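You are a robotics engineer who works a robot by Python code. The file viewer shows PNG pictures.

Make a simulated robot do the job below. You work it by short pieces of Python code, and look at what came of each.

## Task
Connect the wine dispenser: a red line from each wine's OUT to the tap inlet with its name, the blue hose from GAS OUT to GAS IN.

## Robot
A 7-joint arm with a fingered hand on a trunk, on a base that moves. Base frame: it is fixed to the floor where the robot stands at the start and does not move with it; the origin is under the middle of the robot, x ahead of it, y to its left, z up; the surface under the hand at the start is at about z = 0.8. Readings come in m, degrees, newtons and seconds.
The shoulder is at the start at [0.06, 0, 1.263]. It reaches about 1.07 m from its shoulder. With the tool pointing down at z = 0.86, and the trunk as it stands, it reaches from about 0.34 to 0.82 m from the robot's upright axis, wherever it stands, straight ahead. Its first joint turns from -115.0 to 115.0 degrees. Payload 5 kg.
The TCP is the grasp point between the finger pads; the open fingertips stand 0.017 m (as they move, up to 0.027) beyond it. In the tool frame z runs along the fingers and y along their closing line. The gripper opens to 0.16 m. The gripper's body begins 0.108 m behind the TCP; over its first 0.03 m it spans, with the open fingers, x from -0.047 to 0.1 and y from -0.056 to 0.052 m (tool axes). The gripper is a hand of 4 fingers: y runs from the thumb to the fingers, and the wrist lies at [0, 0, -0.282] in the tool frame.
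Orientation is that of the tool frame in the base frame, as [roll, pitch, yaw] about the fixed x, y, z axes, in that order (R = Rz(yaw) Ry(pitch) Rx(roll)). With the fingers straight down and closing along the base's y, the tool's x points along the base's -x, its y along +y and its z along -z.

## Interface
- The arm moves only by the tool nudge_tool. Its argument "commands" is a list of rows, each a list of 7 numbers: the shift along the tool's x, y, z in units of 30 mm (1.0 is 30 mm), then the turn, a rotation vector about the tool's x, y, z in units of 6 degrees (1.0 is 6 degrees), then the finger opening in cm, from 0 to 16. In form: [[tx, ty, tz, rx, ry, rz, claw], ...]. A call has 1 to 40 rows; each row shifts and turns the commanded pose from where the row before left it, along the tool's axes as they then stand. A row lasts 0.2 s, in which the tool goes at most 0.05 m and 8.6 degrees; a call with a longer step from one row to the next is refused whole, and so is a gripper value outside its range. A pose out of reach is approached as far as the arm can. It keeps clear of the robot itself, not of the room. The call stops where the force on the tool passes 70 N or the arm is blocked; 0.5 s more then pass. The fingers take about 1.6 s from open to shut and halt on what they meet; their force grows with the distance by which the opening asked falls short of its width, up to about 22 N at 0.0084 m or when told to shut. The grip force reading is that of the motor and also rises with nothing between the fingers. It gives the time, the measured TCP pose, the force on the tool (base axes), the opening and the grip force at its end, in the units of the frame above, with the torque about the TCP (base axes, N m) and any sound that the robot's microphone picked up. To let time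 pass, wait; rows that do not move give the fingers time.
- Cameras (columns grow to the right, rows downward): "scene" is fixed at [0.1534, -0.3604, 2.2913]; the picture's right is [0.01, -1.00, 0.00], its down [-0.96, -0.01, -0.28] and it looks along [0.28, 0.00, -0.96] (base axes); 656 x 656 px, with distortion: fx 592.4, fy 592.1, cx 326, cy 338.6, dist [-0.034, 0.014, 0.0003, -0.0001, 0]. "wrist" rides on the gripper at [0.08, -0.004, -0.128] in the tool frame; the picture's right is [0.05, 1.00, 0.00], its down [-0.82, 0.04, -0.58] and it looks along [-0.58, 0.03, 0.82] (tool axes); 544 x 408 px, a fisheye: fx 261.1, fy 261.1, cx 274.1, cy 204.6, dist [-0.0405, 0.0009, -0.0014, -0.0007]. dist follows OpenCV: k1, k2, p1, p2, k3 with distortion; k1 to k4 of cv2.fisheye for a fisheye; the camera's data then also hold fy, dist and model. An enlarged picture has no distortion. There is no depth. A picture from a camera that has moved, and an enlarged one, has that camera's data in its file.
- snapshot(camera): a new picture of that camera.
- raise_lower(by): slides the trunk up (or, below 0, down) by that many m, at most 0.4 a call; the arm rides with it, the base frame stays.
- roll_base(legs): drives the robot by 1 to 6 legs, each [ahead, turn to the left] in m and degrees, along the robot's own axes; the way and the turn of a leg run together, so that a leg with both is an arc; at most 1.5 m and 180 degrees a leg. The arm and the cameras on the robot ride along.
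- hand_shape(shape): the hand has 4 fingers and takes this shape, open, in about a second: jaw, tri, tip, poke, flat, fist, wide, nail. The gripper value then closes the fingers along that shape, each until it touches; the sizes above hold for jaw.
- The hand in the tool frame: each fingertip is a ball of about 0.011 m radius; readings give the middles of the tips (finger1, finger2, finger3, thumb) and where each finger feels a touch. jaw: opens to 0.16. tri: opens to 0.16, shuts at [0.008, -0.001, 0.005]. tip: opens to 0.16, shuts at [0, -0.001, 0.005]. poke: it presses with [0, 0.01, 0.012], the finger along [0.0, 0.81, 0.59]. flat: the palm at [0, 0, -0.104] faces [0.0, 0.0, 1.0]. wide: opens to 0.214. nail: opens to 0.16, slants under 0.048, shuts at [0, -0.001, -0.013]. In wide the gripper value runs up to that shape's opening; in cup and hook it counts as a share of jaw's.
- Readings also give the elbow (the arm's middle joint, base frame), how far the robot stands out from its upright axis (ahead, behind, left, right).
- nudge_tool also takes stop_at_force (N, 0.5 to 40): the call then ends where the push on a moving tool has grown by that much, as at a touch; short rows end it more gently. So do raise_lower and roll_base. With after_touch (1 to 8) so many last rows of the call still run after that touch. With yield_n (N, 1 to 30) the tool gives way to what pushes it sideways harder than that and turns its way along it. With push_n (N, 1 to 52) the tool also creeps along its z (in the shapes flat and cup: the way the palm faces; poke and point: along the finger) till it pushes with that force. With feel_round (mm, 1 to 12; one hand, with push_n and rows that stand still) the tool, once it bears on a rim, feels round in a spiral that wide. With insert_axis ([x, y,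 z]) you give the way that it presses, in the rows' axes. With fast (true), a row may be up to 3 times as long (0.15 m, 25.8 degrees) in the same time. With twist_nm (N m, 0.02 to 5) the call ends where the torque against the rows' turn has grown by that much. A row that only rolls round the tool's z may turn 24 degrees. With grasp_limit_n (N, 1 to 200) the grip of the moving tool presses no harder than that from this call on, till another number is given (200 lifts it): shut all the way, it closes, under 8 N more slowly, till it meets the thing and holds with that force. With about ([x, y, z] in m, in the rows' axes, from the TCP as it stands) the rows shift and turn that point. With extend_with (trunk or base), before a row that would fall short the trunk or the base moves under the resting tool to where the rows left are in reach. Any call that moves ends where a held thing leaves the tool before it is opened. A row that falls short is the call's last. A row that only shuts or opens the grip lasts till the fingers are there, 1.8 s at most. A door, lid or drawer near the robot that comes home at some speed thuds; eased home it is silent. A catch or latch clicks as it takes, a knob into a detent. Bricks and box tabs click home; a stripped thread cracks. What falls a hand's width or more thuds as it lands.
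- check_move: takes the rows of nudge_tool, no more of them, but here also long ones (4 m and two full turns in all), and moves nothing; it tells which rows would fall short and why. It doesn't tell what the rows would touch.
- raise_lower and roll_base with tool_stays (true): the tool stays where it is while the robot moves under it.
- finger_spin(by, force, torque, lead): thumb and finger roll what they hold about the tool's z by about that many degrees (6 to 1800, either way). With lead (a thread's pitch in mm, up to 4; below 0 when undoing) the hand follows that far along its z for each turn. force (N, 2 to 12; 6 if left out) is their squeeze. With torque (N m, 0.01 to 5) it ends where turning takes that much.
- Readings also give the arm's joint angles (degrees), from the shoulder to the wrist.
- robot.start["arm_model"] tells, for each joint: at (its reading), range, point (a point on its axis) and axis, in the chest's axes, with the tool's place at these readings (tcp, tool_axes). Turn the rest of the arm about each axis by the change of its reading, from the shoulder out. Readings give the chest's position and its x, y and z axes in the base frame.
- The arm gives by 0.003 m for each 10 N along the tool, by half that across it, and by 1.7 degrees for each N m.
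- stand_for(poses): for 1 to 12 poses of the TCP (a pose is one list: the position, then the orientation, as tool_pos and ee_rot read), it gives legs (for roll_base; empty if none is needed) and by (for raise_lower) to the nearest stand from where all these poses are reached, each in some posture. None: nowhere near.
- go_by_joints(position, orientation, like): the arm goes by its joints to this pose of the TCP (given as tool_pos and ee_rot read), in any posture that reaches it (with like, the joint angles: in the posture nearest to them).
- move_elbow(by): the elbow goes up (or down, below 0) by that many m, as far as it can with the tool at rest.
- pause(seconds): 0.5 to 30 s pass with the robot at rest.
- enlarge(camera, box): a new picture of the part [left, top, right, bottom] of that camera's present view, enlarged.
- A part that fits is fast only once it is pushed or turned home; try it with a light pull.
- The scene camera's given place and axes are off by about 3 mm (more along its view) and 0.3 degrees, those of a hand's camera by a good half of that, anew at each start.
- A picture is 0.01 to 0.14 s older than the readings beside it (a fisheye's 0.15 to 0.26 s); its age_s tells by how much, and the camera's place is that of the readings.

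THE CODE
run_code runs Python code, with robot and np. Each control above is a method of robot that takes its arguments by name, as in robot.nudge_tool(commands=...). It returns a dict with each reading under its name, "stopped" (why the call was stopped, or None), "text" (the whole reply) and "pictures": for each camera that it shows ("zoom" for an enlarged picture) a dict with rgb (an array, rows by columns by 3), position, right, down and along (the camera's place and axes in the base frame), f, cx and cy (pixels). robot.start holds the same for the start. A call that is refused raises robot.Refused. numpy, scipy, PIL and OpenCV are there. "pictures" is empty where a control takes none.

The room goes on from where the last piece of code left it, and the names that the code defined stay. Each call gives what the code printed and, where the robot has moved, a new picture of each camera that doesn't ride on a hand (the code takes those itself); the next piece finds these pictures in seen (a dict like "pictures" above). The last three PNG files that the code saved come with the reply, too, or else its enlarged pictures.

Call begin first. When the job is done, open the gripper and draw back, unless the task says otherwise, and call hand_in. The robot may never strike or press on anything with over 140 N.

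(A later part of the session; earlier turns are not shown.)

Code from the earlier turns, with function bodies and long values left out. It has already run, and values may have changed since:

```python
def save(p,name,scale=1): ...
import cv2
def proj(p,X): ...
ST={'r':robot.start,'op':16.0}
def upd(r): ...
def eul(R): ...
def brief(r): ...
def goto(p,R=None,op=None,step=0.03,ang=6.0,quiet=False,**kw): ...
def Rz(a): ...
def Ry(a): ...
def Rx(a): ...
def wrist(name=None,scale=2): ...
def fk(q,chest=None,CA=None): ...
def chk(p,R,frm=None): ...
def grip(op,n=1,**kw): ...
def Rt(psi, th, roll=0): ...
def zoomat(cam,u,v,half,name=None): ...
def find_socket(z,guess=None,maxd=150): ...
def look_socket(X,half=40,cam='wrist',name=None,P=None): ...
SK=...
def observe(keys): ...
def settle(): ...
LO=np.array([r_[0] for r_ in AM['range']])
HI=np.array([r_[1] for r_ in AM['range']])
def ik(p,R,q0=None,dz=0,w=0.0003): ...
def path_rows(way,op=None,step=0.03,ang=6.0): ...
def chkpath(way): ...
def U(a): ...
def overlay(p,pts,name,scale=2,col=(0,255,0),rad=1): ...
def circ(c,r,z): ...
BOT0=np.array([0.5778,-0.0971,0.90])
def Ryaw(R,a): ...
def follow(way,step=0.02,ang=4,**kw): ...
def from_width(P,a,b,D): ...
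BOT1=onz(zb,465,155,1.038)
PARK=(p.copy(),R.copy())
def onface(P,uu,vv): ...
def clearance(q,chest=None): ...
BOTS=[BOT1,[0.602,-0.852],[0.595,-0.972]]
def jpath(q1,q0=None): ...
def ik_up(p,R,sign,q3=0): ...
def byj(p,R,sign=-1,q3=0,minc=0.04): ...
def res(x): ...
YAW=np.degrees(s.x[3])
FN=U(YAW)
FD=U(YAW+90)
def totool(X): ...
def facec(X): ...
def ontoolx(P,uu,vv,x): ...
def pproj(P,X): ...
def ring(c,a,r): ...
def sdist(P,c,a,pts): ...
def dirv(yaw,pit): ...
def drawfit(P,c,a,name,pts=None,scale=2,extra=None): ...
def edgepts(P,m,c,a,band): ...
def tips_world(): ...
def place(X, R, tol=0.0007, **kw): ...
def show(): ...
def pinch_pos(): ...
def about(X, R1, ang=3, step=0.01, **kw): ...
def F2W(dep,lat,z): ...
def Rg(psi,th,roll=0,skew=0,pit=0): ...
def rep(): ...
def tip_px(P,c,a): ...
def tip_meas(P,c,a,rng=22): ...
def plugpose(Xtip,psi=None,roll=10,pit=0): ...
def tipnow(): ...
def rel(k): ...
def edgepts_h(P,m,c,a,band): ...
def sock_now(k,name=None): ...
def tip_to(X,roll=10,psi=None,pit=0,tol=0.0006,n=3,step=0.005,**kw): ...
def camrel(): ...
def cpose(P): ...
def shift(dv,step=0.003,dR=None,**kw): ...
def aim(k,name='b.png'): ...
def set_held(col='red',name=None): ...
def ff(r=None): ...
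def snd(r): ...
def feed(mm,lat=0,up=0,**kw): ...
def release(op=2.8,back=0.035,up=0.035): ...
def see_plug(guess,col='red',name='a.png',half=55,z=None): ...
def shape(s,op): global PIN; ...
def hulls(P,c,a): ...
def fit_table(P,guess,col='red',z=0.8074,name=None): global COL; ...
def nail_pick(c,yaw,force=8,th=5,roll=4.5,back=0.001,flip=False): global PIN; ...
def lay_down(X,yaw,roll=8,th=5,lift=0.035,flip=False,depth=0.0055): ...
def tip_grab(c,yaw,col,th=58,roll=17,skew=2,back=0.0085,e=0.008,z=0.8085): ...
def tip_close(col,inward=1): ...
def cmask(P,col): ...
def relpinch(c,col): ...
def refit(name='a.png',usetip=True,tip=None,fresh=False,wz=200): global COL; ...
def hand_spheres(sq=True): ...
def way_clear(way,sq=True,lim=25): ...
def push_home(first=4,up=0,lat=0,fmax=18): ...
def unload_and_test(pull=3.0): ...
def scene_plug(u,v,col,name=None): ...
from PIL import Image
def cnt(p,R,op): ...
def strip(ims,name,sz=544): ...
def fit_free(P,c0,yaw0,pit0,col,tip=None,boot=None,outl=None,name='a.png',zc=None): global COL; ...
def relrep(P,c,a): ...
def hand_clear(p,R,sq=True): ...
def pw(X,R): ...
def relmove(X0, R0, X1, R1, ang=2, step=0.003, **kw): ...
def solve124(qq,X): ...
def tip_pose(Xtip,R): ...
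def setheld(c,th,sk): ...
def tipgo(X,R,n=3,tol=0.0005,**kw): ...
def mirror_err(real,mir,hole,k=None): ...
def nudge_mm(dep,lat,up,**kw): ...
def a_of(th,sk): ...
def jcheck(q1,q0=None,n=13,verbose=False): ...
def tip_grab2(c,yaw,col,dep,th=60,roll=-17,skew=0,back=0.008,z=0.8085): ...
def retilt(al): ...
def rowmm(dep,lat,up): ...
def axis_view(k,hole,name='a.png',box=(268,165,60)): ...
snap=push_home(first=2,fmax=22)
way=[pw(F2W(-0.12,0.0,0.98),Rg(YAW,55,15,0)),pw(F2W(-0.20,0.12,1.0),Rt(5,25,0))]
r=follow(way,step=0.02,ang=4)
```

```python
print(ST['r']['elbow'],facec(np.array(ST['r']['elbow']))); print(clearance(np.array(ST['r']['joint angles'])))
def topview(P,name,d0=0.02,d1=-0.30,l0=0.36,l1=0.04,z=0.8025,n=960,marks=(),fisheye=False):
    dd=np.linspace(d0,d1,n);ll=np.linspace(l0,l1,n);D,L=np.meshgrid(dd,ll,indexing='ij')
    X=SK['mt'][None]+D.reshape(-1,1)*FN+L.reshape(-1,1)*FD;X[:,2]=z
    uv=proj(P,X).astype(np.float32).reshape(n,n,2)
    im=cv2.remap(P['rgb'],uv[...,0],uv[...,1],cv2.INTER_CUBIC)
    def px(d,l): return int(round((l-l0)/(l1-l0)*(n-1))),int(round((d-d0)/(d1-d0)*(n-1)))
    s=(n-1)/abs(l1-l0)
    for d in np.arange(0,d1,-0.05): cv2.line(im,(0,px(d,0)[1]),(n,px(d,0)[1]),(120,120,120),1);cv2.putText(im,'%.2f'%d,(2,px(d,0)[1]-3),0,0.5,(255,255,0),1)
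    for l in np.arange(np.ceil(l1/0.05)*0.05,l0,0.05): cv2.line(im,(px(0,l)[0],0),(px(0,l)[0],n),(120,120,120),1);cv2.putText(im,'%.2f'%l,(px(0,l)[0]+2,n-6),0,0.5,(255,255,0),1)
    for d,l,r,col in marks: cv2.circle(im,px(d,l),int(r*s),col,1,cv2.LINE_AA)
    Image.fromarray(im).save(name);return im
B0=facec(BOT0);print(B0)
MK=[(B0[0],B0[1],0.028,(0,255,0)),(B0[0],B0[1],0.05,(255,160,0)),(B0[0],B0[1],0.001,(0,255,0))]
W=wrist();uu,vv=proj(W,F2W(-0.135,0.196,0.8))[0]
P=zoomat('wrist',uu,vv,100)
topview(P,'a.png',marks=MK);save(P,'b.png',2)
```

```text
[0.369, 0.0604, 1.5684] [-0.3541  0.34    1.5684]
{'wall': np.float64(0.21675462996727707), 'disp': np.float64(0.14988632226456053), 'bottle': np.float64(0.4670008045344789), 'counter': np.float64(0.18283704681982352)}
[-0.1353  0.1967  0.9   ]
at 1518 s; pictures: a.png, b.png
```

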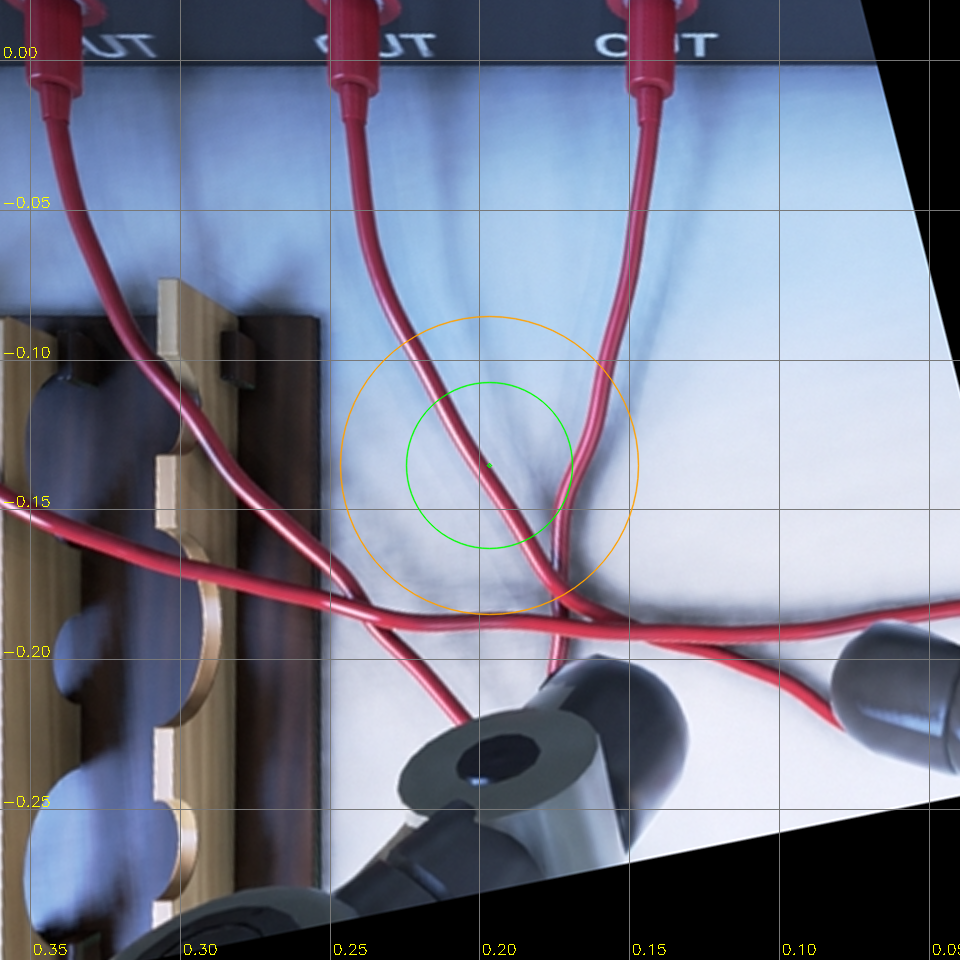

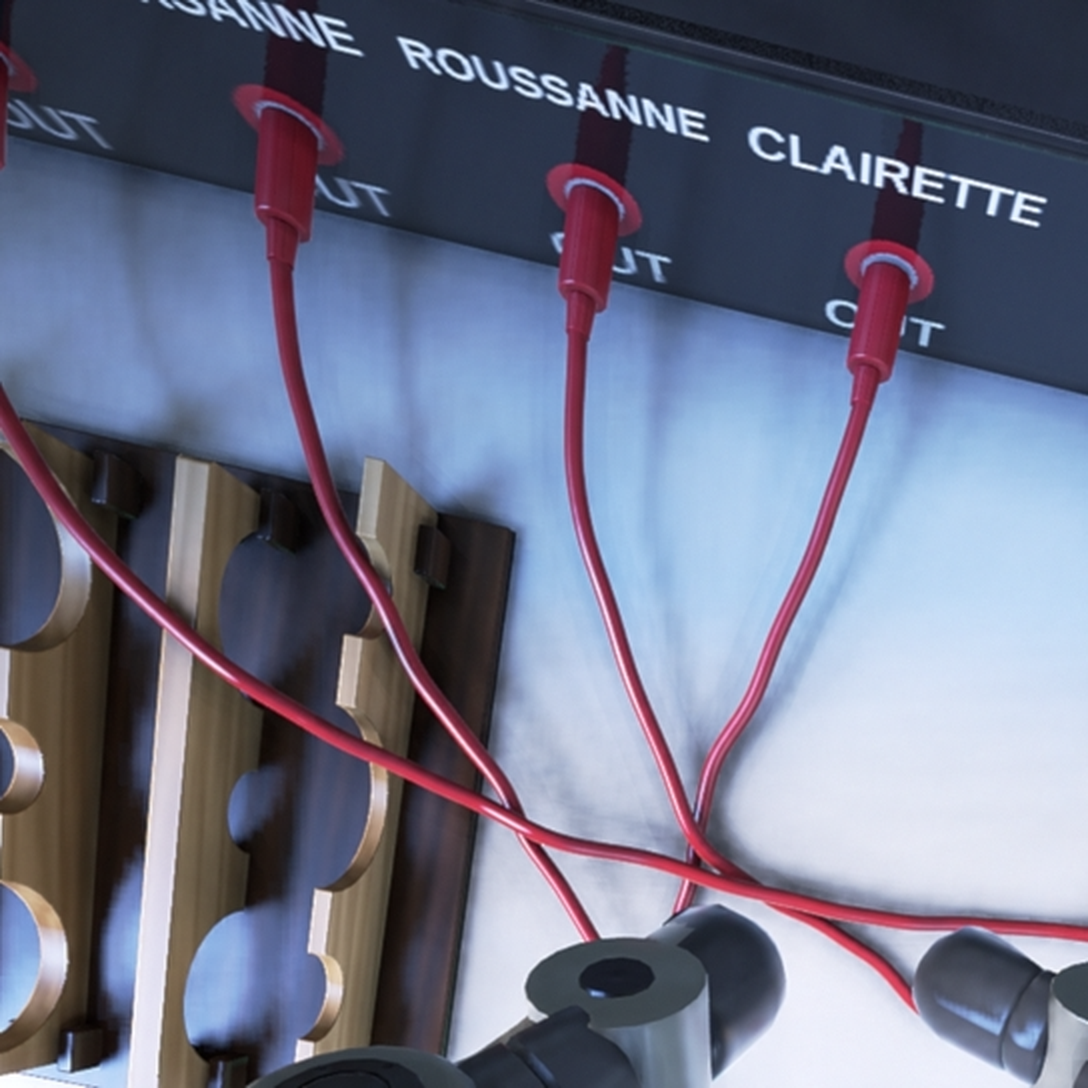

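```python
print(LO,HI,ST['r']['chest position'])
cz=ST['r']['chest position'][2]
for th in (72,78,84):
  for czn in (1.12,1.18):
    print('th',th,'chest',czn)
    q=None
    for X,ps in (((0.576,-0.0996,0.90),35),((0.65,-0.11,0.90),35),((0.56,-0.35,0.96),-5),((0.60,-0.62,0.96),-47),((0.735,-0.767,0.90),-47)):
        q0=q if q is not None else np.array([10,50,-30,130,-30,-80,130.])
        q,e,pts=ik(np.array(X),Rt(ps,th),q0,dz=czn-cz);print('  ',X,ps,q,e,pts.tolist())
save(robot.start['pictures']['scene'],'a.png',2)
```

```text
[-112.  -18. -147.    2. -164. -164. -172.] [112. 155. 147. 147. 164. 164. 172.] [0.0007, -0.0002, 1.3392]
th 72 chest 1.12
   (0.576, -0.0996, 0.9) 35 [  19.1   47.   -22.4  128.3  -39.3 -102.6  134.1] 0.0 [[0.347, -0.115, 1.357], [0.357, -0.253, 0.987]]
   (0.65, -0.11, 0.9) 35 [ 16.8  49.6 -20.9 117.3 -39.1 -96.8 139.8] 0.0 [[0.362, -0.106, 1.343], [0.431, -0.264, 0.987]]
   (0.56, -0.35, 0.96) -5 [ 27.2  39.5 -29.8 129.  -23.9 -90.1 141.2] 0.0 [[0.294, -0.143, 1.397], [0.293, -0.327, 1.047]]
   (0.6, -0.62, 0.96) -47 [ 23.3  53.2 -34.9 100.7   2.  -49.3 137.4] 0.0001 [[0.354, -0.151, 1.326], [0.417, -0.424, 1.047]]
   (0.735, -0.767, 0.9) -47 [ 40.8  83.4 -27.   37.  -20.7 -15.5 144.2] 0.0003 [[0.343, -0.268, 1.13], [0.552, -0.571, 0.987]]
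th 72 chest 1.18
   (0.576, -0.0996, 0.9) 35 [  21.6   56.1  -19.1  124.2  -35.9 -104.2  129.7] 0.0 [[0.374, -0.138, 1.365], [0.357, -0.253, 0.987]]
   (0.65, -0.11, 0.9) 35 [ 19.   57.8 -18.  113.6 -36.2 -98.  135.7] 0.0 [[0.385, -0.125, 1.354], [0.431, -0.264, 0.987]]
   (0.56, -0.35, 0.96) -5 [ 31.8  48.  -24.1 126.4 -18.6 -94.3 137.2] 0.0 [[0.317, -0.178, 1.412], [0.293, -0.327, 1.047]]
   (0.6, -0.62, 0.96) -47 [ 28.3  58.4 -28.   98.4   8.  -53.6 131.8] 0.0001 [[0.358, -0.182, 1.353], [0.417, -0.424, 1.047]]
   (0.735, -0.767, 0.9) -47 [ 43.5  92.2 -24.8  26.6 -14.6 -13.2 135.8] 0.0004 [[0.329, -0.277, 1.129], [0.552, -0.571, 0.987]]
th 78 chest 1.12
   (0.576, -0.0996, 0.9) 35 [  24.5   50.5  -17.6  126.8  -36.4 -108.8  133.1] 0.0 [[0.349, -0.145, 1.337], [0.35, -0.258, 0.959]]
   (0.65, -0.11, 0.9) 35 [  21.7   52.6  -16.2  116.1  -35.8 -102.6  138.4] 0.0 [[0.364, -0.133, 1.325], [0.424, -0.268, 0.959]]
   (0.56, -0.35, 0.96) -5 [ 33.7  42.2 -23.2 128.7 -18.4 -97.9 138.9] 0.0 [[0.29, -0.172, 1.382], [0.285, -0.326, 1.019]]
   (0.6, -0.62, 0.96) -47 [ 29.1  53.3 -26.8 101.3  11.4 -58.4 129.3] 0.0001 [[0.342, -0.177, 1.323], [0.412, -0.419, 1.019]]
   (0.735, -0.767, 0.9) -47 [ 40.2  85.2 -27.7  38.3   0.6 -23.5 128.8] 0.0002 [[0.345, -0.265, 1.118], [0.547, -0.565, 0.959]]
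th 78 chest 1.18
   (0.576, -0.0996, 0.9) 35 [  26.6   59.6  -14.8  122.2  -34.2 -109.8  129. ] 0.0 [[0.372, -0.168, 1.343], [0.35, -0.258, 0.959]]
   (0.65, -0.11, 0.9) 35 [  23.7   61.   -13.7  111.7  -34.  -103.4  134.6] 0.0 [[0.384, -0.152, 1.334], [0.424, -0.268, 0.959]]
   (0.56, -0.35, 0.96) -5 [  38.2   50.8  -17.8  125.5  -14.7 -101.5  134.9] 0.0 [[0.307, -0.21, 1.395], [0.285, -0.326, 1.019]]
   (0.6, -0.62, 0.96) -47 [ 34.6  59.1 -19.5  98.4  15.3 -63.1 124.8] 0.0001 [[0.342, -0.21, 1.347], [0.412, -0.419, 1.019]]
   (0.735, -0.767, 0.9) -47 [ 43.6  94.5 -24.4  26.3   5.1 -20.9 120.4] 0.0004 [[0.327, -0.276, 1.114], [0.547, -0.565, 0.959]]
th 84 chest 1.12
   (0.576, -0.0996, 0.9) 35 [  29.7   54.2  -12.7  124.9  -34.4 -114.2  132.3] 0.0 [[0.349, -0.174, 1.315], [0.347, -0.26, 0.929]]
   (0.65, -0.11, 0.9) 35 [  26.6   56.   -11.2  114.4  -33.5 -107.8  137.3] 0.0 [[0.363, -0.161, 1.304], [0.421, -0.271, 0.929]]
   (0.56, -0.35, 0.96) -5 [  40.6   45.2  -16.1  127.8  -14.2 -105.1  136.8] 0.0 [[0.283, -0.205, 1.366], [0.281, -0.326, 0.989]]
   (0.6, -0.62, 0.96) -47 [ 36.2  54.3 -17.3 101.   17.5 -68.2 123.3] 0.0001 [[0.325, -0.208, 1.315], [0.409, -0.415, 0.989]]
   (0.735, -0.767, 0.9) -47 [ 42.4  87.2 -21.3  36.8  10.2 -31.2 117.5] 0.0002 [[0.338, -0.273, 1.102], [0.544, -0.562, 0.929]]
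th 84 chest 1.18
   (0.576, -0.0996, 0.9) 35 [  31.4   63.4  -10.5  119.6  -33.3 -114.8  128.6] 0.0 [[0.367, -0.196, 1.319], [0.347, -0.26, 0.929]]
   (0.65, -0.11, 0.9) 35 [  28.3   64.5   -9.2  109.4  -32.6 -108.3  133.8] 0.0 [[0.38, -0.179, 1.312], [0.421, -0.271, 0.929]]
   (0.56, -0.35, 0.96) -5 [  44.7   54.1  -11.3  123.9  -12.2 -108.   132.7] 0.0 [[0.294, -0.242, 1.375], [0.281, -0.326, 0.989]]
   (0.6, -0.62, 0.96) -47 [ 41.6  60.9 -10.5  97.4  19.5 -72.9 119.8] 0.0001 [[0.323, -0.243, 1.334], [0.409, -0.415, 0.989]]
   (0.735, -0.767, 0.9) -47 [ 46.   98.9 -17.6  20.4  11.3 -26.5 110.2] 0.0007 [[0.313, -0.279, 1.083], [0.543, -0.562, 0.93]]
at 1518 s; pictures: a.png
```

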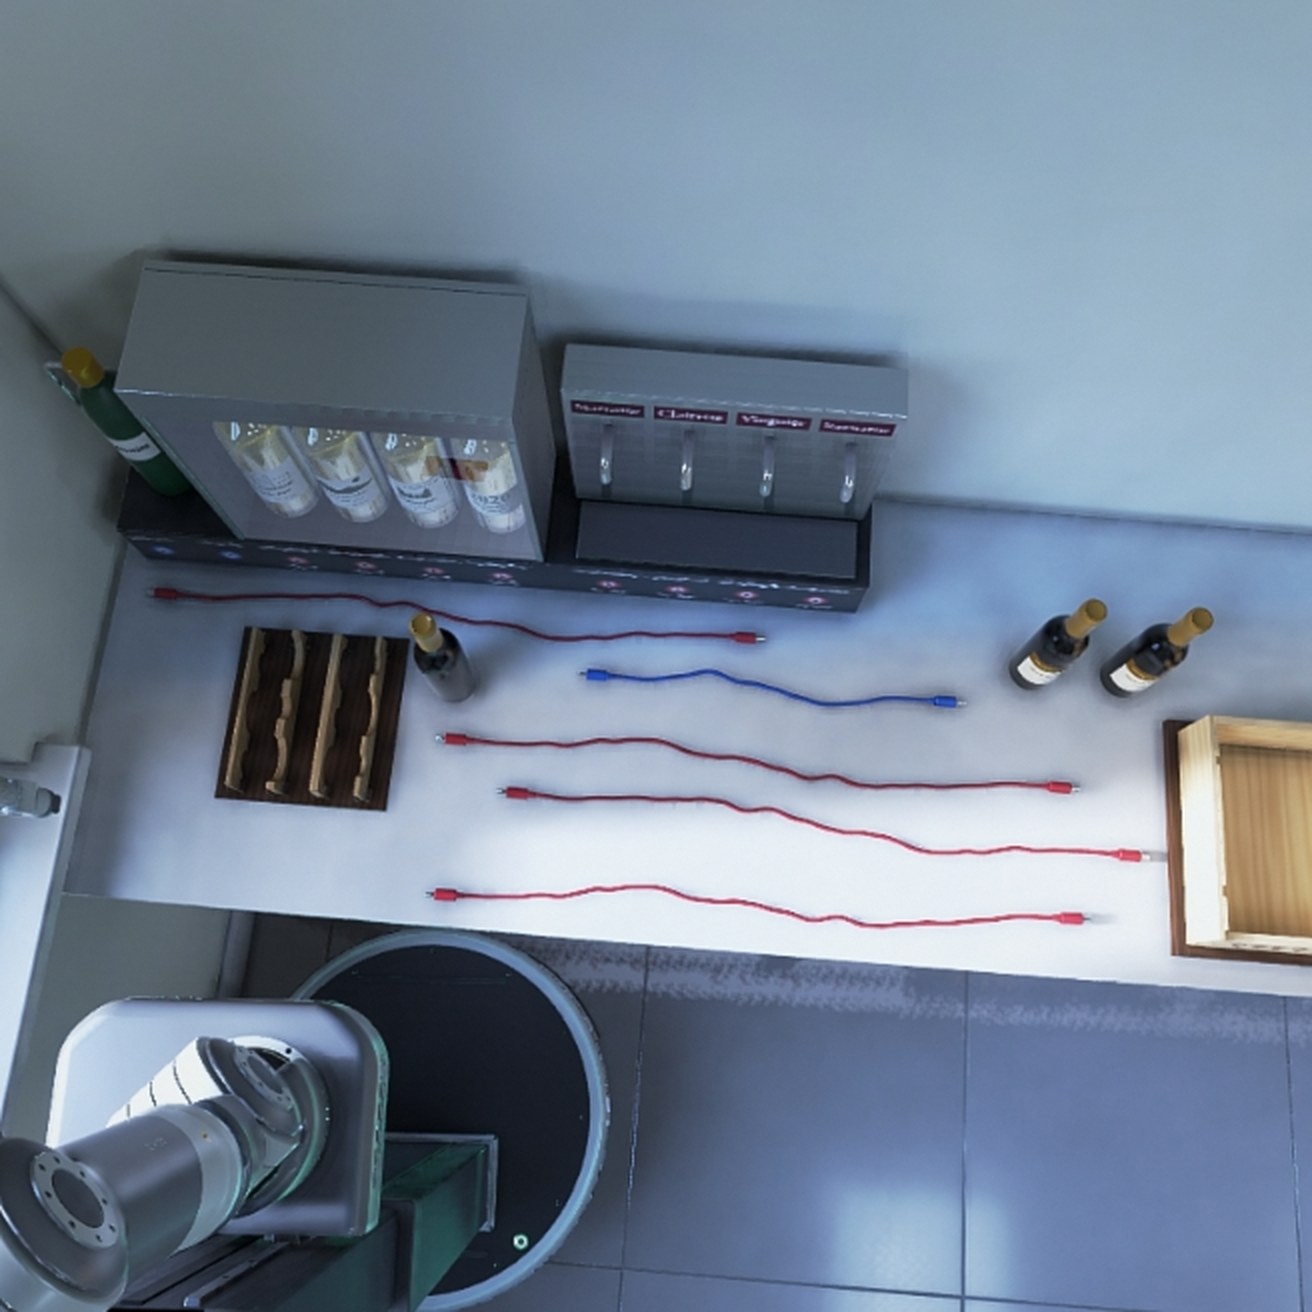

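```python
S0=robot.start['pictures']['scene']
print(robot.start['tool_pos'],robot.start['ee_rot'],proj(S0,np.array(robot.start['tool_pos'])))
print({k:v for k,v in robot.start.items() if 'tip' in k.lower()})
for k,v in robot.start.items():
    if 'fingertips' in k and 'base' in k: print(proj(S0,np.array(v)))
im=Image.fromarray(S0['rgb']).crop((0,360,80,440)).resize((640,640),Image.LANCZOS);im.save('a.png')
im=Image.fromarray(S0['rgb']).crop((180,290,260,370)).resize((640,640),Image.LANCZOS);im.save('b.png')
save(robot.start['pictures']['wrist'],'c.png',2)
```

```text
[0.3163, 0.232, 1.3405] [-179.9, 0.0, 180.0] [[-33.8936 400.2447]]
{'fingertips': [[0.03, 0.0895, 0.0066], [-0.0003, 0.0891, 0.0067], [-0.0296, 0.0895, 0.0074], [0.0, -0.0921, 0.0043]]}
at 1518 s; pictures: a.png, b.png, c.png
```

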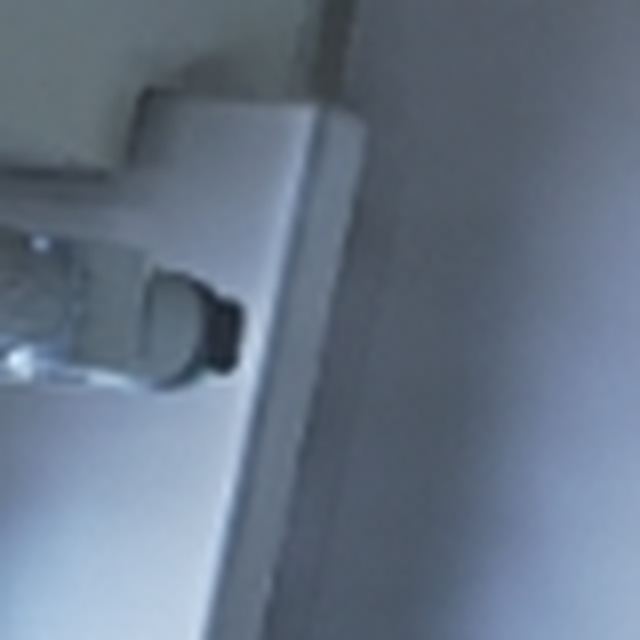

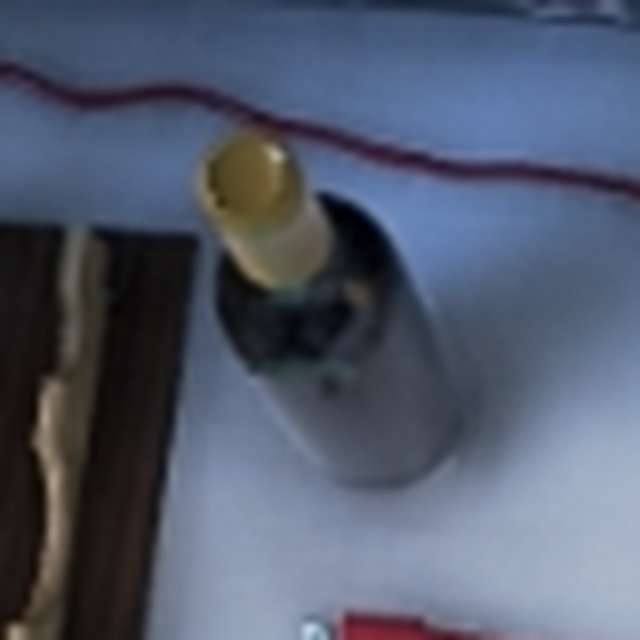

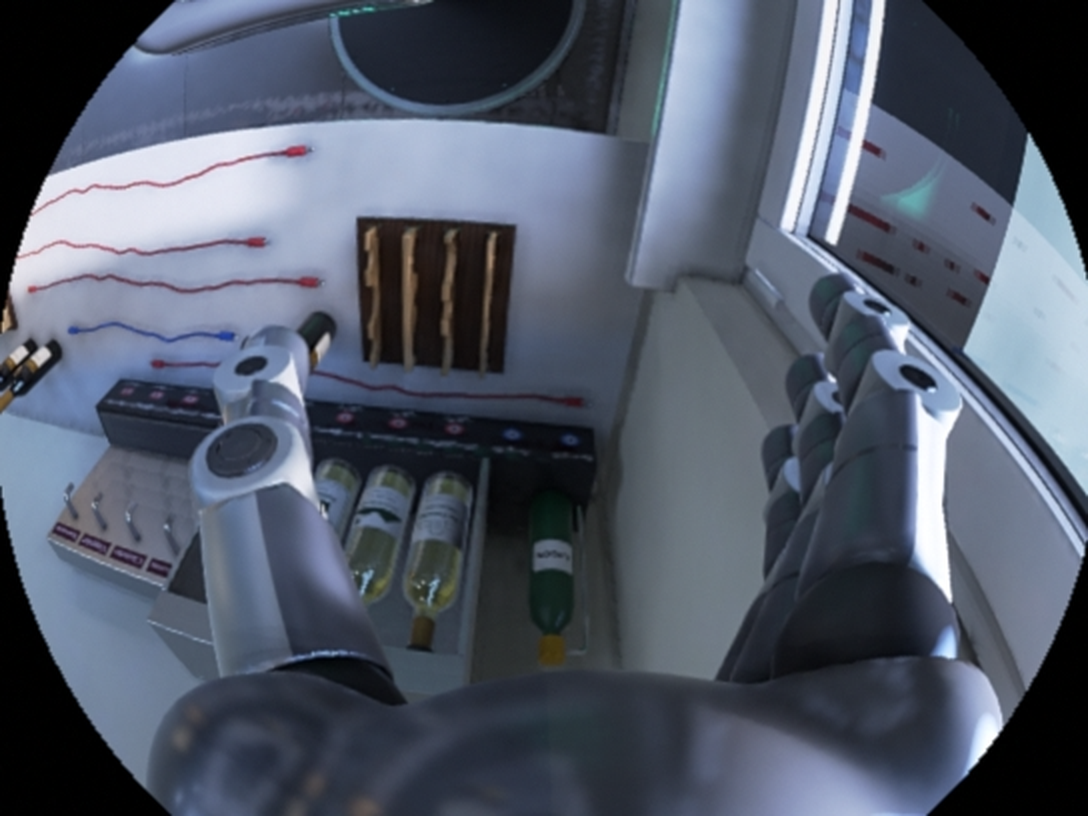

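```python
way=[(np.array([0.50,-0.38,1.02]),Rt(-15,55)),(np.array([0.55,-0.56,1.0]),Rt(-45,72))]
print(way_clear(way,sq=False,lim=60));print(chkpath(way))
r=follow(way,step=0.025,ang=4)
print(r['elbow'],r['chest position'])
r=upd(robot.raise_lower(by=round(1.13-r['chest position'][2],3),tool_stays=True));print(brief(r),r['joint angles'],r['elbow'],r['chest position'])
shape('jaw',11.0);show();wrist('b.png')
```

```text
{}
8 rows: every row is in reach
t=1521.9 pos=[0.5495, -0.5611, 0.998] rot=[-178.9, -71.8, -46.2] F=[-0.3, 0.6, 0.1] op=0.0214 gf=0.0 stop=None [24.3, 72.1, -30.0, 104.4, 21.0, -74.2, 141.1]
[0.3995, -0.1759, 1.4274] [0.0001, 0.0009, 1.3394]
t=1525.5 pos=[0.5502, -0.5612, 0.9995] rot=[-179.0, -71.8, -46.0] F=[-0.2, 0.2, 0.3] op=0.0214 gf=0.0 stop=None [16.6, 45.3, -41.3, 116.2, 0.6, -57.8, 141.5] [0.3356, -0.1059, 1.3806] [0.0001, -0.0, 1.1312]
  tips [[0.515, -0.6176, 1.0247], [0.5077, -0.6104, 0.9963], [0.5008, -0.6028, 0.9678], [0.5997, -0.5162, 0.9966]] 
  touch None F [0.06, 0.11, -0.02] T [0.03, -0.01, -0.01] op 0.1089 gf 0.1
at 1528 s; pictures: scene, b.png
```

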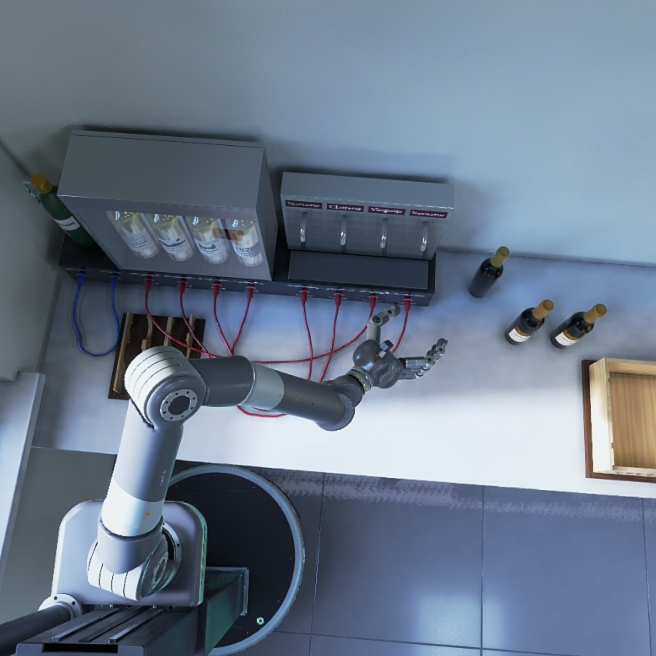

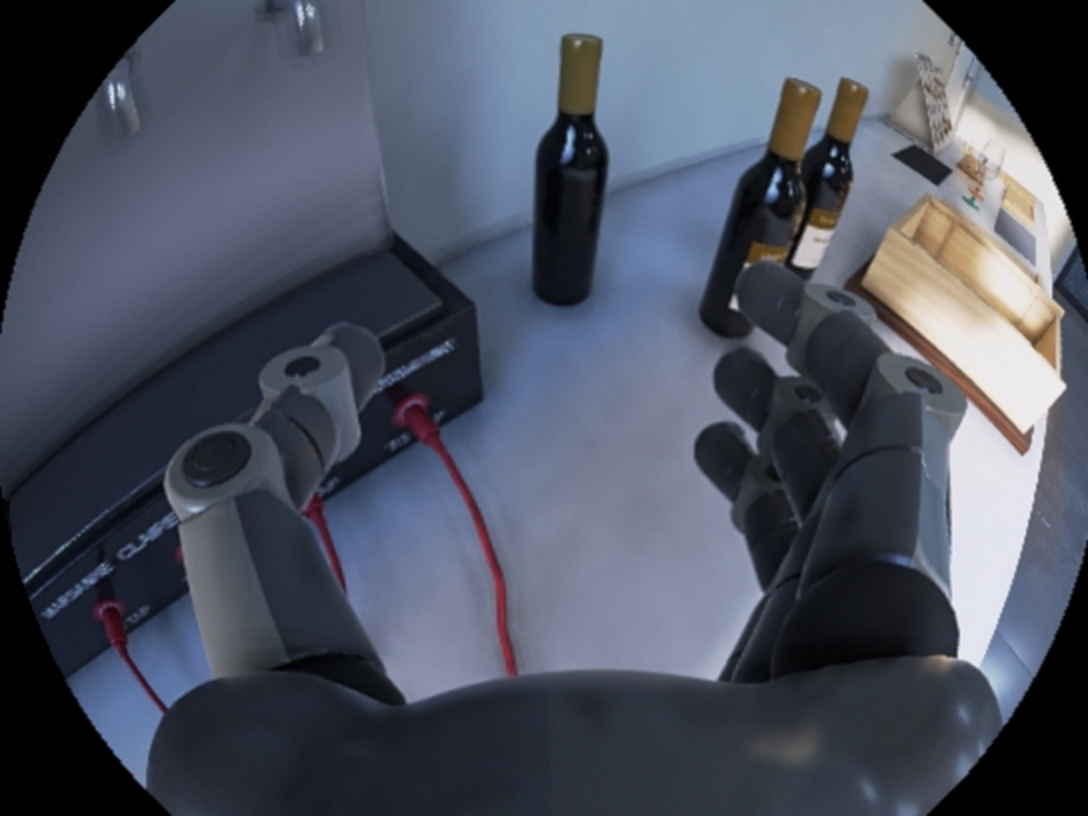

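```python
def jaw_spheres(op):
    h=op/200;S=[]
    for sx in (0.03,0,-0.03):
        S+=[([sx,h+0.011,0.006],0.011),([sx,h+0.02,-0.018],0.014),([sx,0.6*h+0.045,-0.051],0.015),([sx,0.3*h+0.04,-0.08],0.013),([sx,0.036,-0.11],0.018)]
    for sx in (0.03,-0.03): S+=[([sx*0.7,0.03,-0.14],0.027),([sx*0.7,-0.03,-0.13],0.027)]
    S+=[([0,-h-0.013,0.004],0.0135),([0,-h-0.024,-0.015],0.016),([0,-0.6*h-0.045,-0.051],0.016),([0,-0.04-0.1*h,-0.09],0.018),([0.085,-0.004,-0.128],0.018),([0,0,-0.19],0.04),([0,0,-0.235],0.045),([0,0,-0.282],0.055)]
    return np.array([s[0] for s in S]),np.array([s[1] for s in S])
_hs_tip=hand_spheres
JOP=[11.0]
def hand_spheres(sq=True): return jaw_spheres(JOP[0])
BOTS_all=list(BOTS);BOTS=BOTS_all[1:]
G=np.array([0.7342,-0.7655,0.903]);RG=Rt(-35,79)
way=[(np.array([0.58,-0.655,0.97]),Rt(-35,76)),(G-RG[:,2]*0.085,RG)]
print(way_clear(way,lim=60),way_clear(way+[(G,RG)],lim=60))
r=upd(robot.raise_lower(by=-0.04,tool_stays=True));print(r['chest position'])
print(chkpath(way+[(G,RG)]))
```

```text
{'plinth': (19, 20), 'bottle': (38, 1)} {'plinth': (17, 21), 'bottle': (25, 2)}
[0.0, 0.001, 1.0913]
6 rows: every row is in reach
at 1529 s; pictures: scene
```

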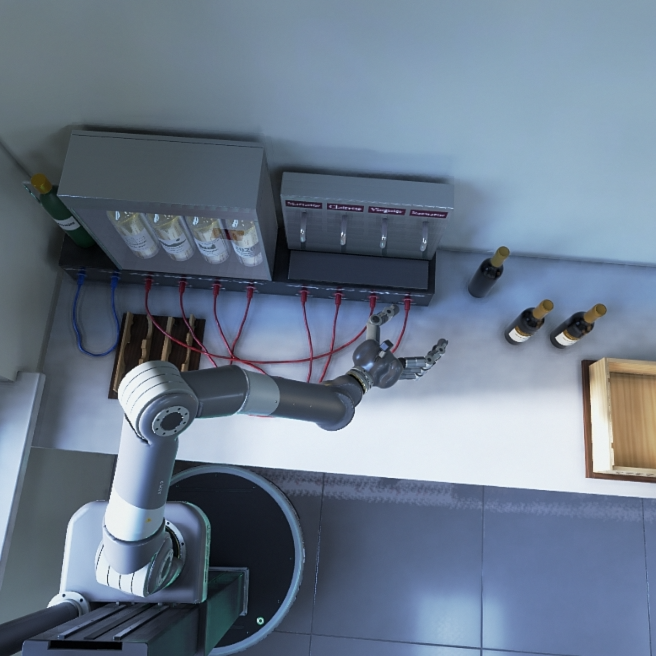

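```python
grip(10.0);JOP[0]=10.0
way=[(np.array([0.59,-0.665,0.985]),Rt(-35,76)),(G-RG[:,2]*0.075+[0,0,0.025],RG)]
print(way_clear(way,lim=60))
r=follow(way,step=0.012,ang=2,stop_at_force=8);settle()
W=wrist('b.png')
uu,vv=proj(W,np.array([0.734,-0.766,0.92]))[0];print(uu,vv)
P=zoomat('wrist',uu,vv,140)
def drawbottle(P,B,axis=(0,0,1),name='a.png',sc=2):
    im=np.array(Image.fromarray(P['rgb']).resize((P['rgb'].shape[1]*sc,P['rgb'].shape[0]*sc),Image.LANCZOS))
    a=np.array(axis,float);a/=np.linalg.norm(a);e1=np.cross(a,[0,1,0]);e1/=np.linalg.norm(e1);e2=np.cross(a,e1)
    t=np.linspace(0,2*np.pi,49)
    for h,rad in ((0.002,0.028),(0.05,0.028),(0.1,0.028),(0.14,0.028),(0.238,0.0125)):
        X=np.array(B)+a*h+rad*(np.cos(t)[:,None]*e1+np.sin(t)[:,None]*e2)
        uv=(proj(P,X)*sc).astype(np.int32);cv2.polylines(im,[uv],False,(0,255,0),1,cv2.LINE_AA)
    Image.fromarray(im).save(name)
drawbottle(P,[0.734,-0.766,0.8])
```

```text
t=1530.6 pos=[0.5497, -0.5601, 0.9983] rot=[-179.0, -71.8, -46.1] F=[0.4, -0.6, -0.3] op=0.0989 gf=0.0 stop=None [[0.0301, 0.0595, 0.0067], [0.0003, 0.0599, 0.0062], [-0.0298, 0.0599, 0.0056], [0.0, -0.0622, 0.0043]]
{'plinth': (42, 21), 'bottle': (38, 1)}
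t=1540.0 pos=[0.6717, -0.7236, 0.9414] rot=[178.0, -79.1, -32.8] F=[-0.3, -0.1, -0.9] op=0.0985 gf=0.0 stop=None [36.9, 68.8, -34.2, 68.3, -13.5, -52.8, 153.5]
272.4947731626701 150.027323024588
at 1541 s; pictures: scene, b.png, a.png
```

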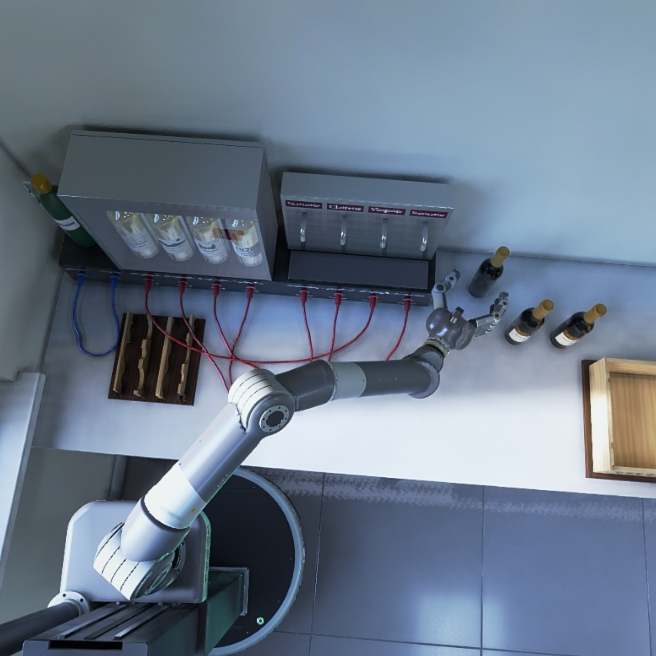

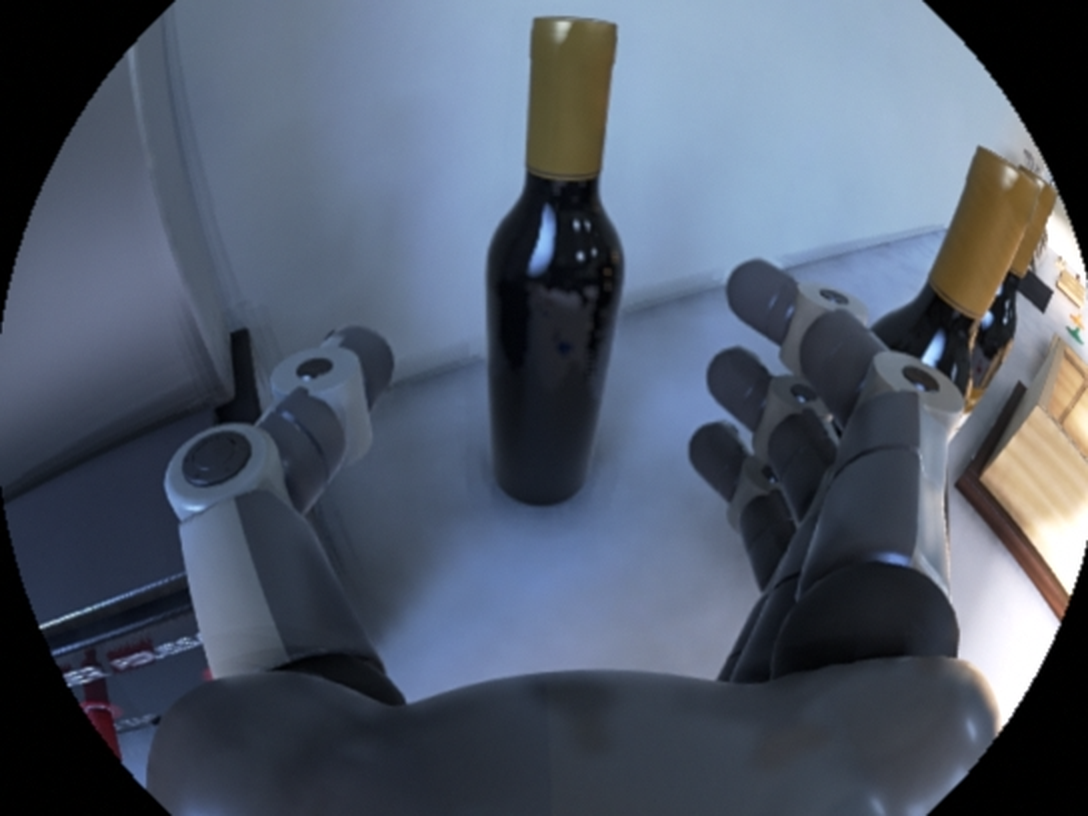

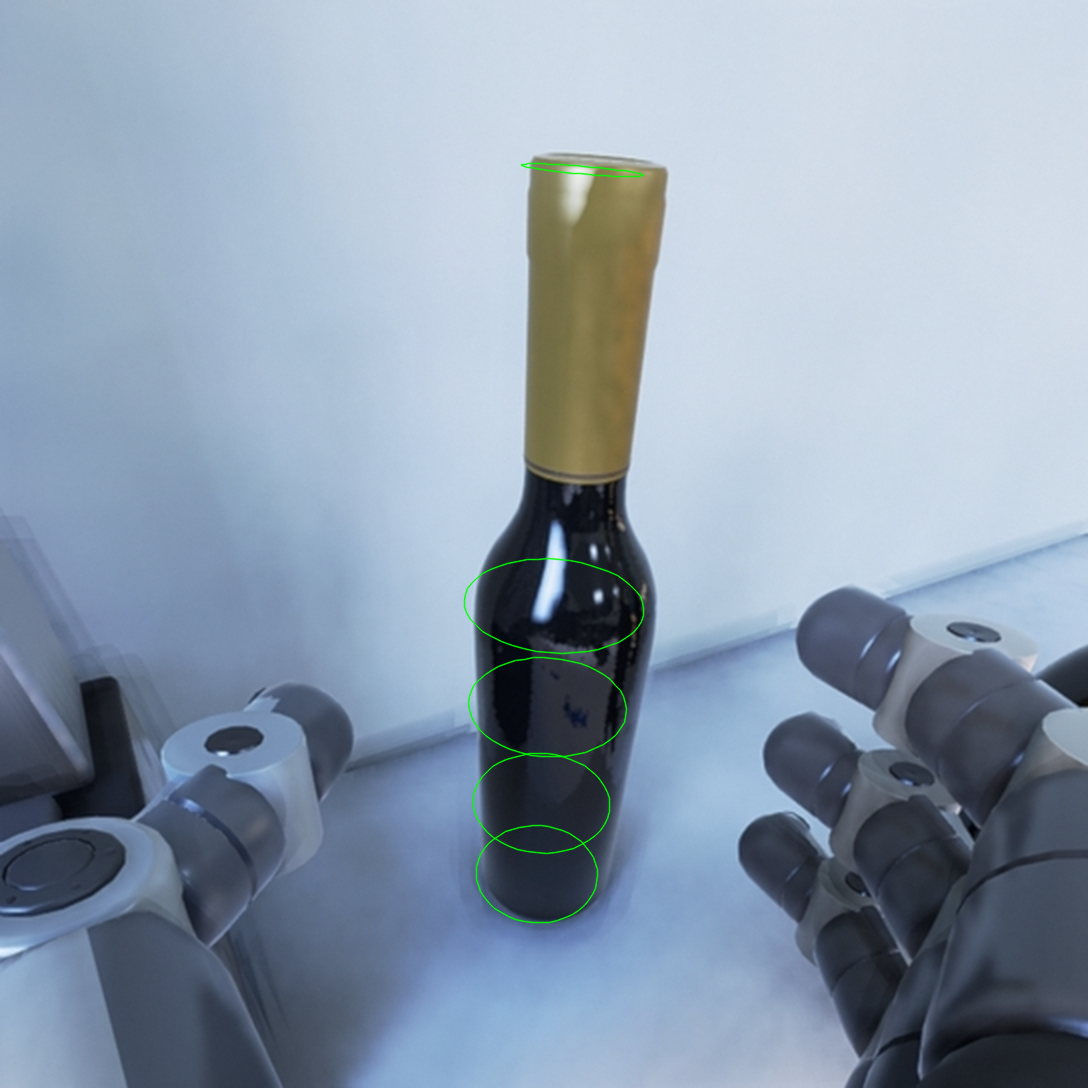

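```python
BP=np.array([0.7319,-0.769,0.8])
G=BP+[0,0,0.905-0.8]-U(-35)*0.003+U(55)*0.001
way=[(G,RG)]
print(way_clear(way,lim=60),chkpath(way))
r=follow(way,step=0.008,ang=2,stop_at_force=4);settle();show()
W=wrist('b.png');drawbottle(W,BP,name='a.png')
```

```text
{'plinth': (33, 21), 'bottle': (24, 12)} 2 rows: every row is in reach
t=1544.3 pos=[0.7324, -0.7677, 0.9062] rot=[-179.7, -78.8, -35.0] F=[0.1, -0.3, 0.3] op=0.0985 gf=0.2 stop=None [44.0, 84.2, -32.2, 36.4, -24.6, -36.1, 159.5]
  tips [[0.7073, -0.8244, 0.9332], [0.7029, -0.8198, 0.9045], [0.6977, -0.8161, 0.8751], [0.7709, -0.7184, 0.9047]] 
  touch None F [0.2, 0.06, 0.22] T [0.01, -0.02, 0.0] op 0.0985 gf 0.0
at 1545 s; pictures: scene, b.png, a.png
```

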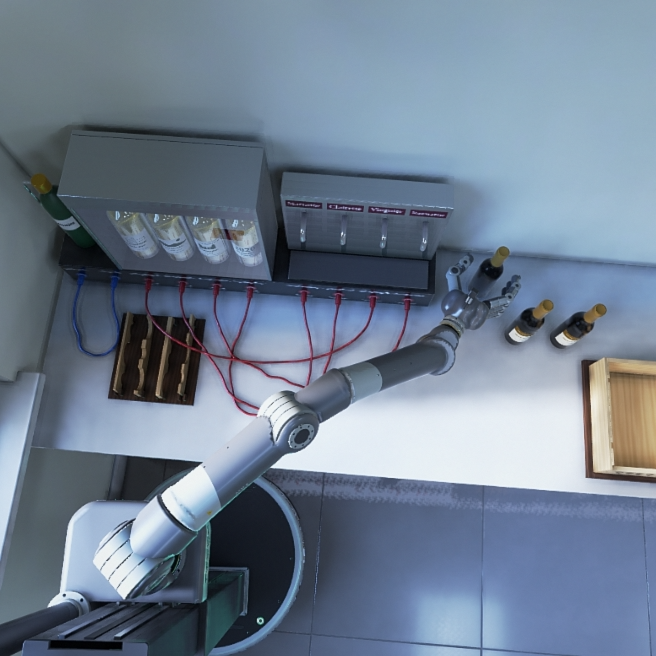

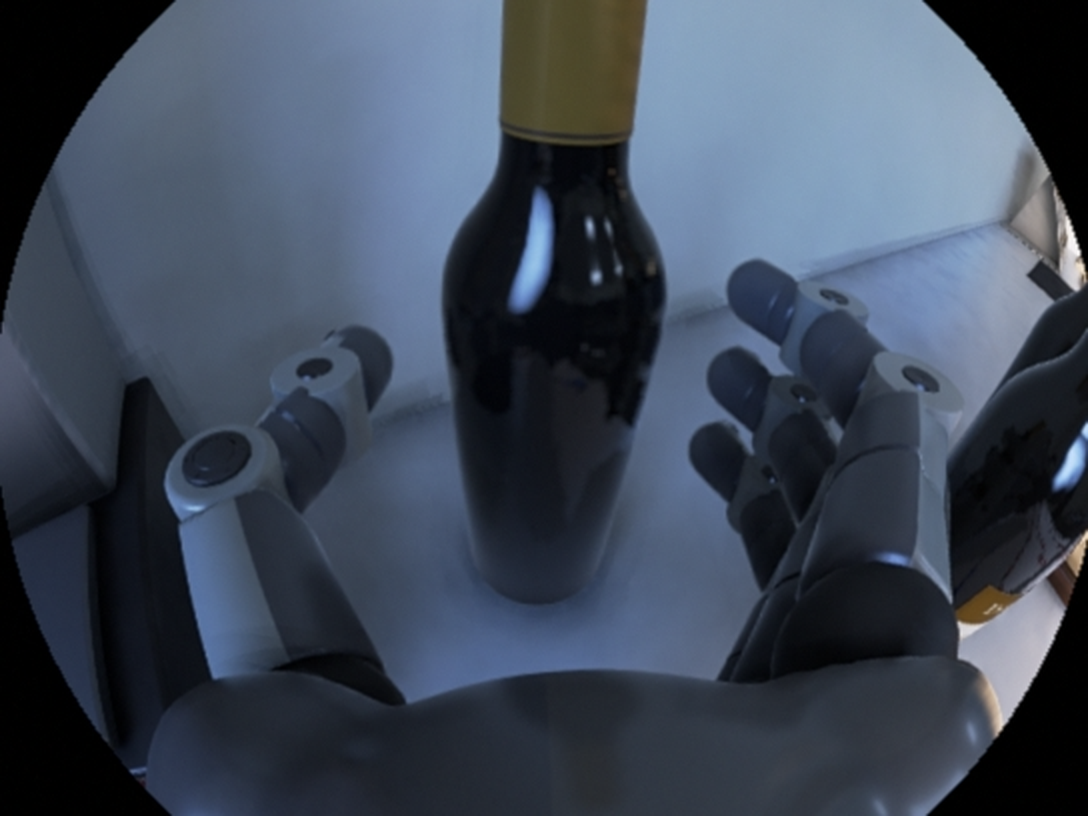

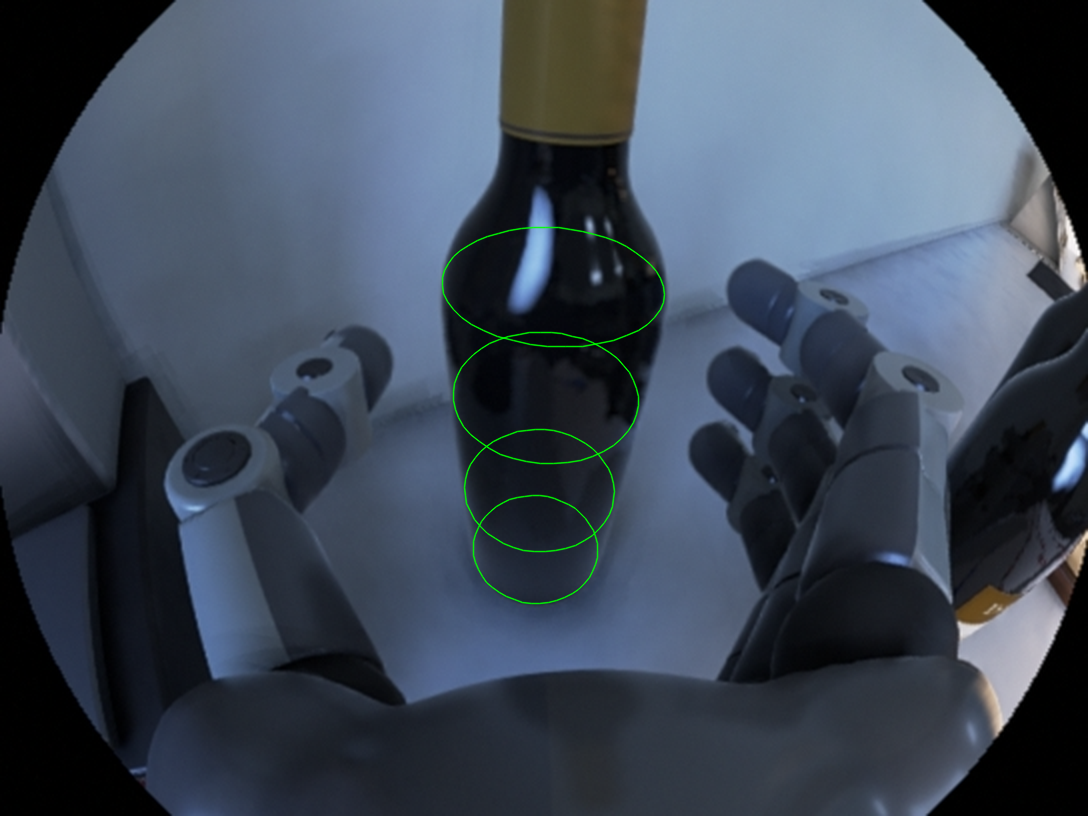

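```python
p,R=cpose(W);print('axis point in tool',R.T@(np.array([BP[0],BP[1],p[2]])-p))
d=-U(-35)*0.002;shift(d,step=0.002)
grip(6.8);grip(5.8);grip(4.0,n=3,grasp_limit_n=200);settle();show()
W=wrist('b.png');drawbottle(W,BP,name='b.png')
p,R=cpose(W);BH=dict(b=R.T@(BP-p),a=R.T@np.array([0,0,1.]));print(BH)
S=robot.snapshot(camera='scene')['pictures']['scene'];uu,vv=proj(S,F2W(-0.12,0.196,0.8))[0]
PS=zoomat('scene',uu,vv,70);topview(PS,'a.png',marks=MK+[(-0.068,0.187,0.028,(0,255,255))],z=0.82);None
```

```text
axis point in tool [ 0.0004 -0.0002  0.0022]
t=1546.8 pos=[0.7293, -0.7659, 0.9057] rot=[-179.6, -78.8, -35.2] F=[0.1, 0.1, -0.5] op=0.0657 gf=0.2 stop=None [[0.0296, 0.0445, 0.0063], [0.0003, 0.0432, 0.0063], [-0.0299, 0.0426, 0.0052], [-0.0003, -0.0448, 0.0039]]
t=1547.7 pos=[0.7307, -0.766, 0.9058] rot=[-179.8, -78.8, -35.0] F=[-0.1, 0.6, -0.2] op=0.0567 gf=0.0 stop=None [[0.0301, 0.0375, 0.0059], [0.0, 0.0393, 0.0064], [-0.0292, 0.0389, 0.0065], [0.0, -0.0408, 0.0041]]
t=1548.7 pos=[0.7299, -0.7656, 0.9062] rot=[179.9, -78.8, -34.8] F=[0.6, 0.3, -0.7] op=0.0517 gf=21.2 stop=None [[0.0294, 0.0333, 0.0061], [-0.0011, 0.0364, 0.0056], [-0.0304, 0.0367, 0.0057], [-0.0007, -0.0391, 0.0038]]
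  tips [[0.7208, -0.7978, 0.934], [0.7132, -0.7984, 0.9041], [0.7085, -0.7955, 0.8753], [0.7552, -0.7356, 0.9047]] 
  touch [[0.0287, 0.0242, 0.0029], [-0.0001, 0.0284, 0.0048], [-0.0313, 0.0283, 0.0053], [0.0003, -0.0292, 0.0031]] F [0.61, -1.71, 0.09] T [0.0, 0.06, 0.01] op 0.0514 gf 22.3
{'b': array([-0.1031,  0.0006,  0.024 ]), 'a': array([ 0.9808,  0.001 , -0.195 ])}
at 1549 s; pictures: scene, b.png, a.png
```

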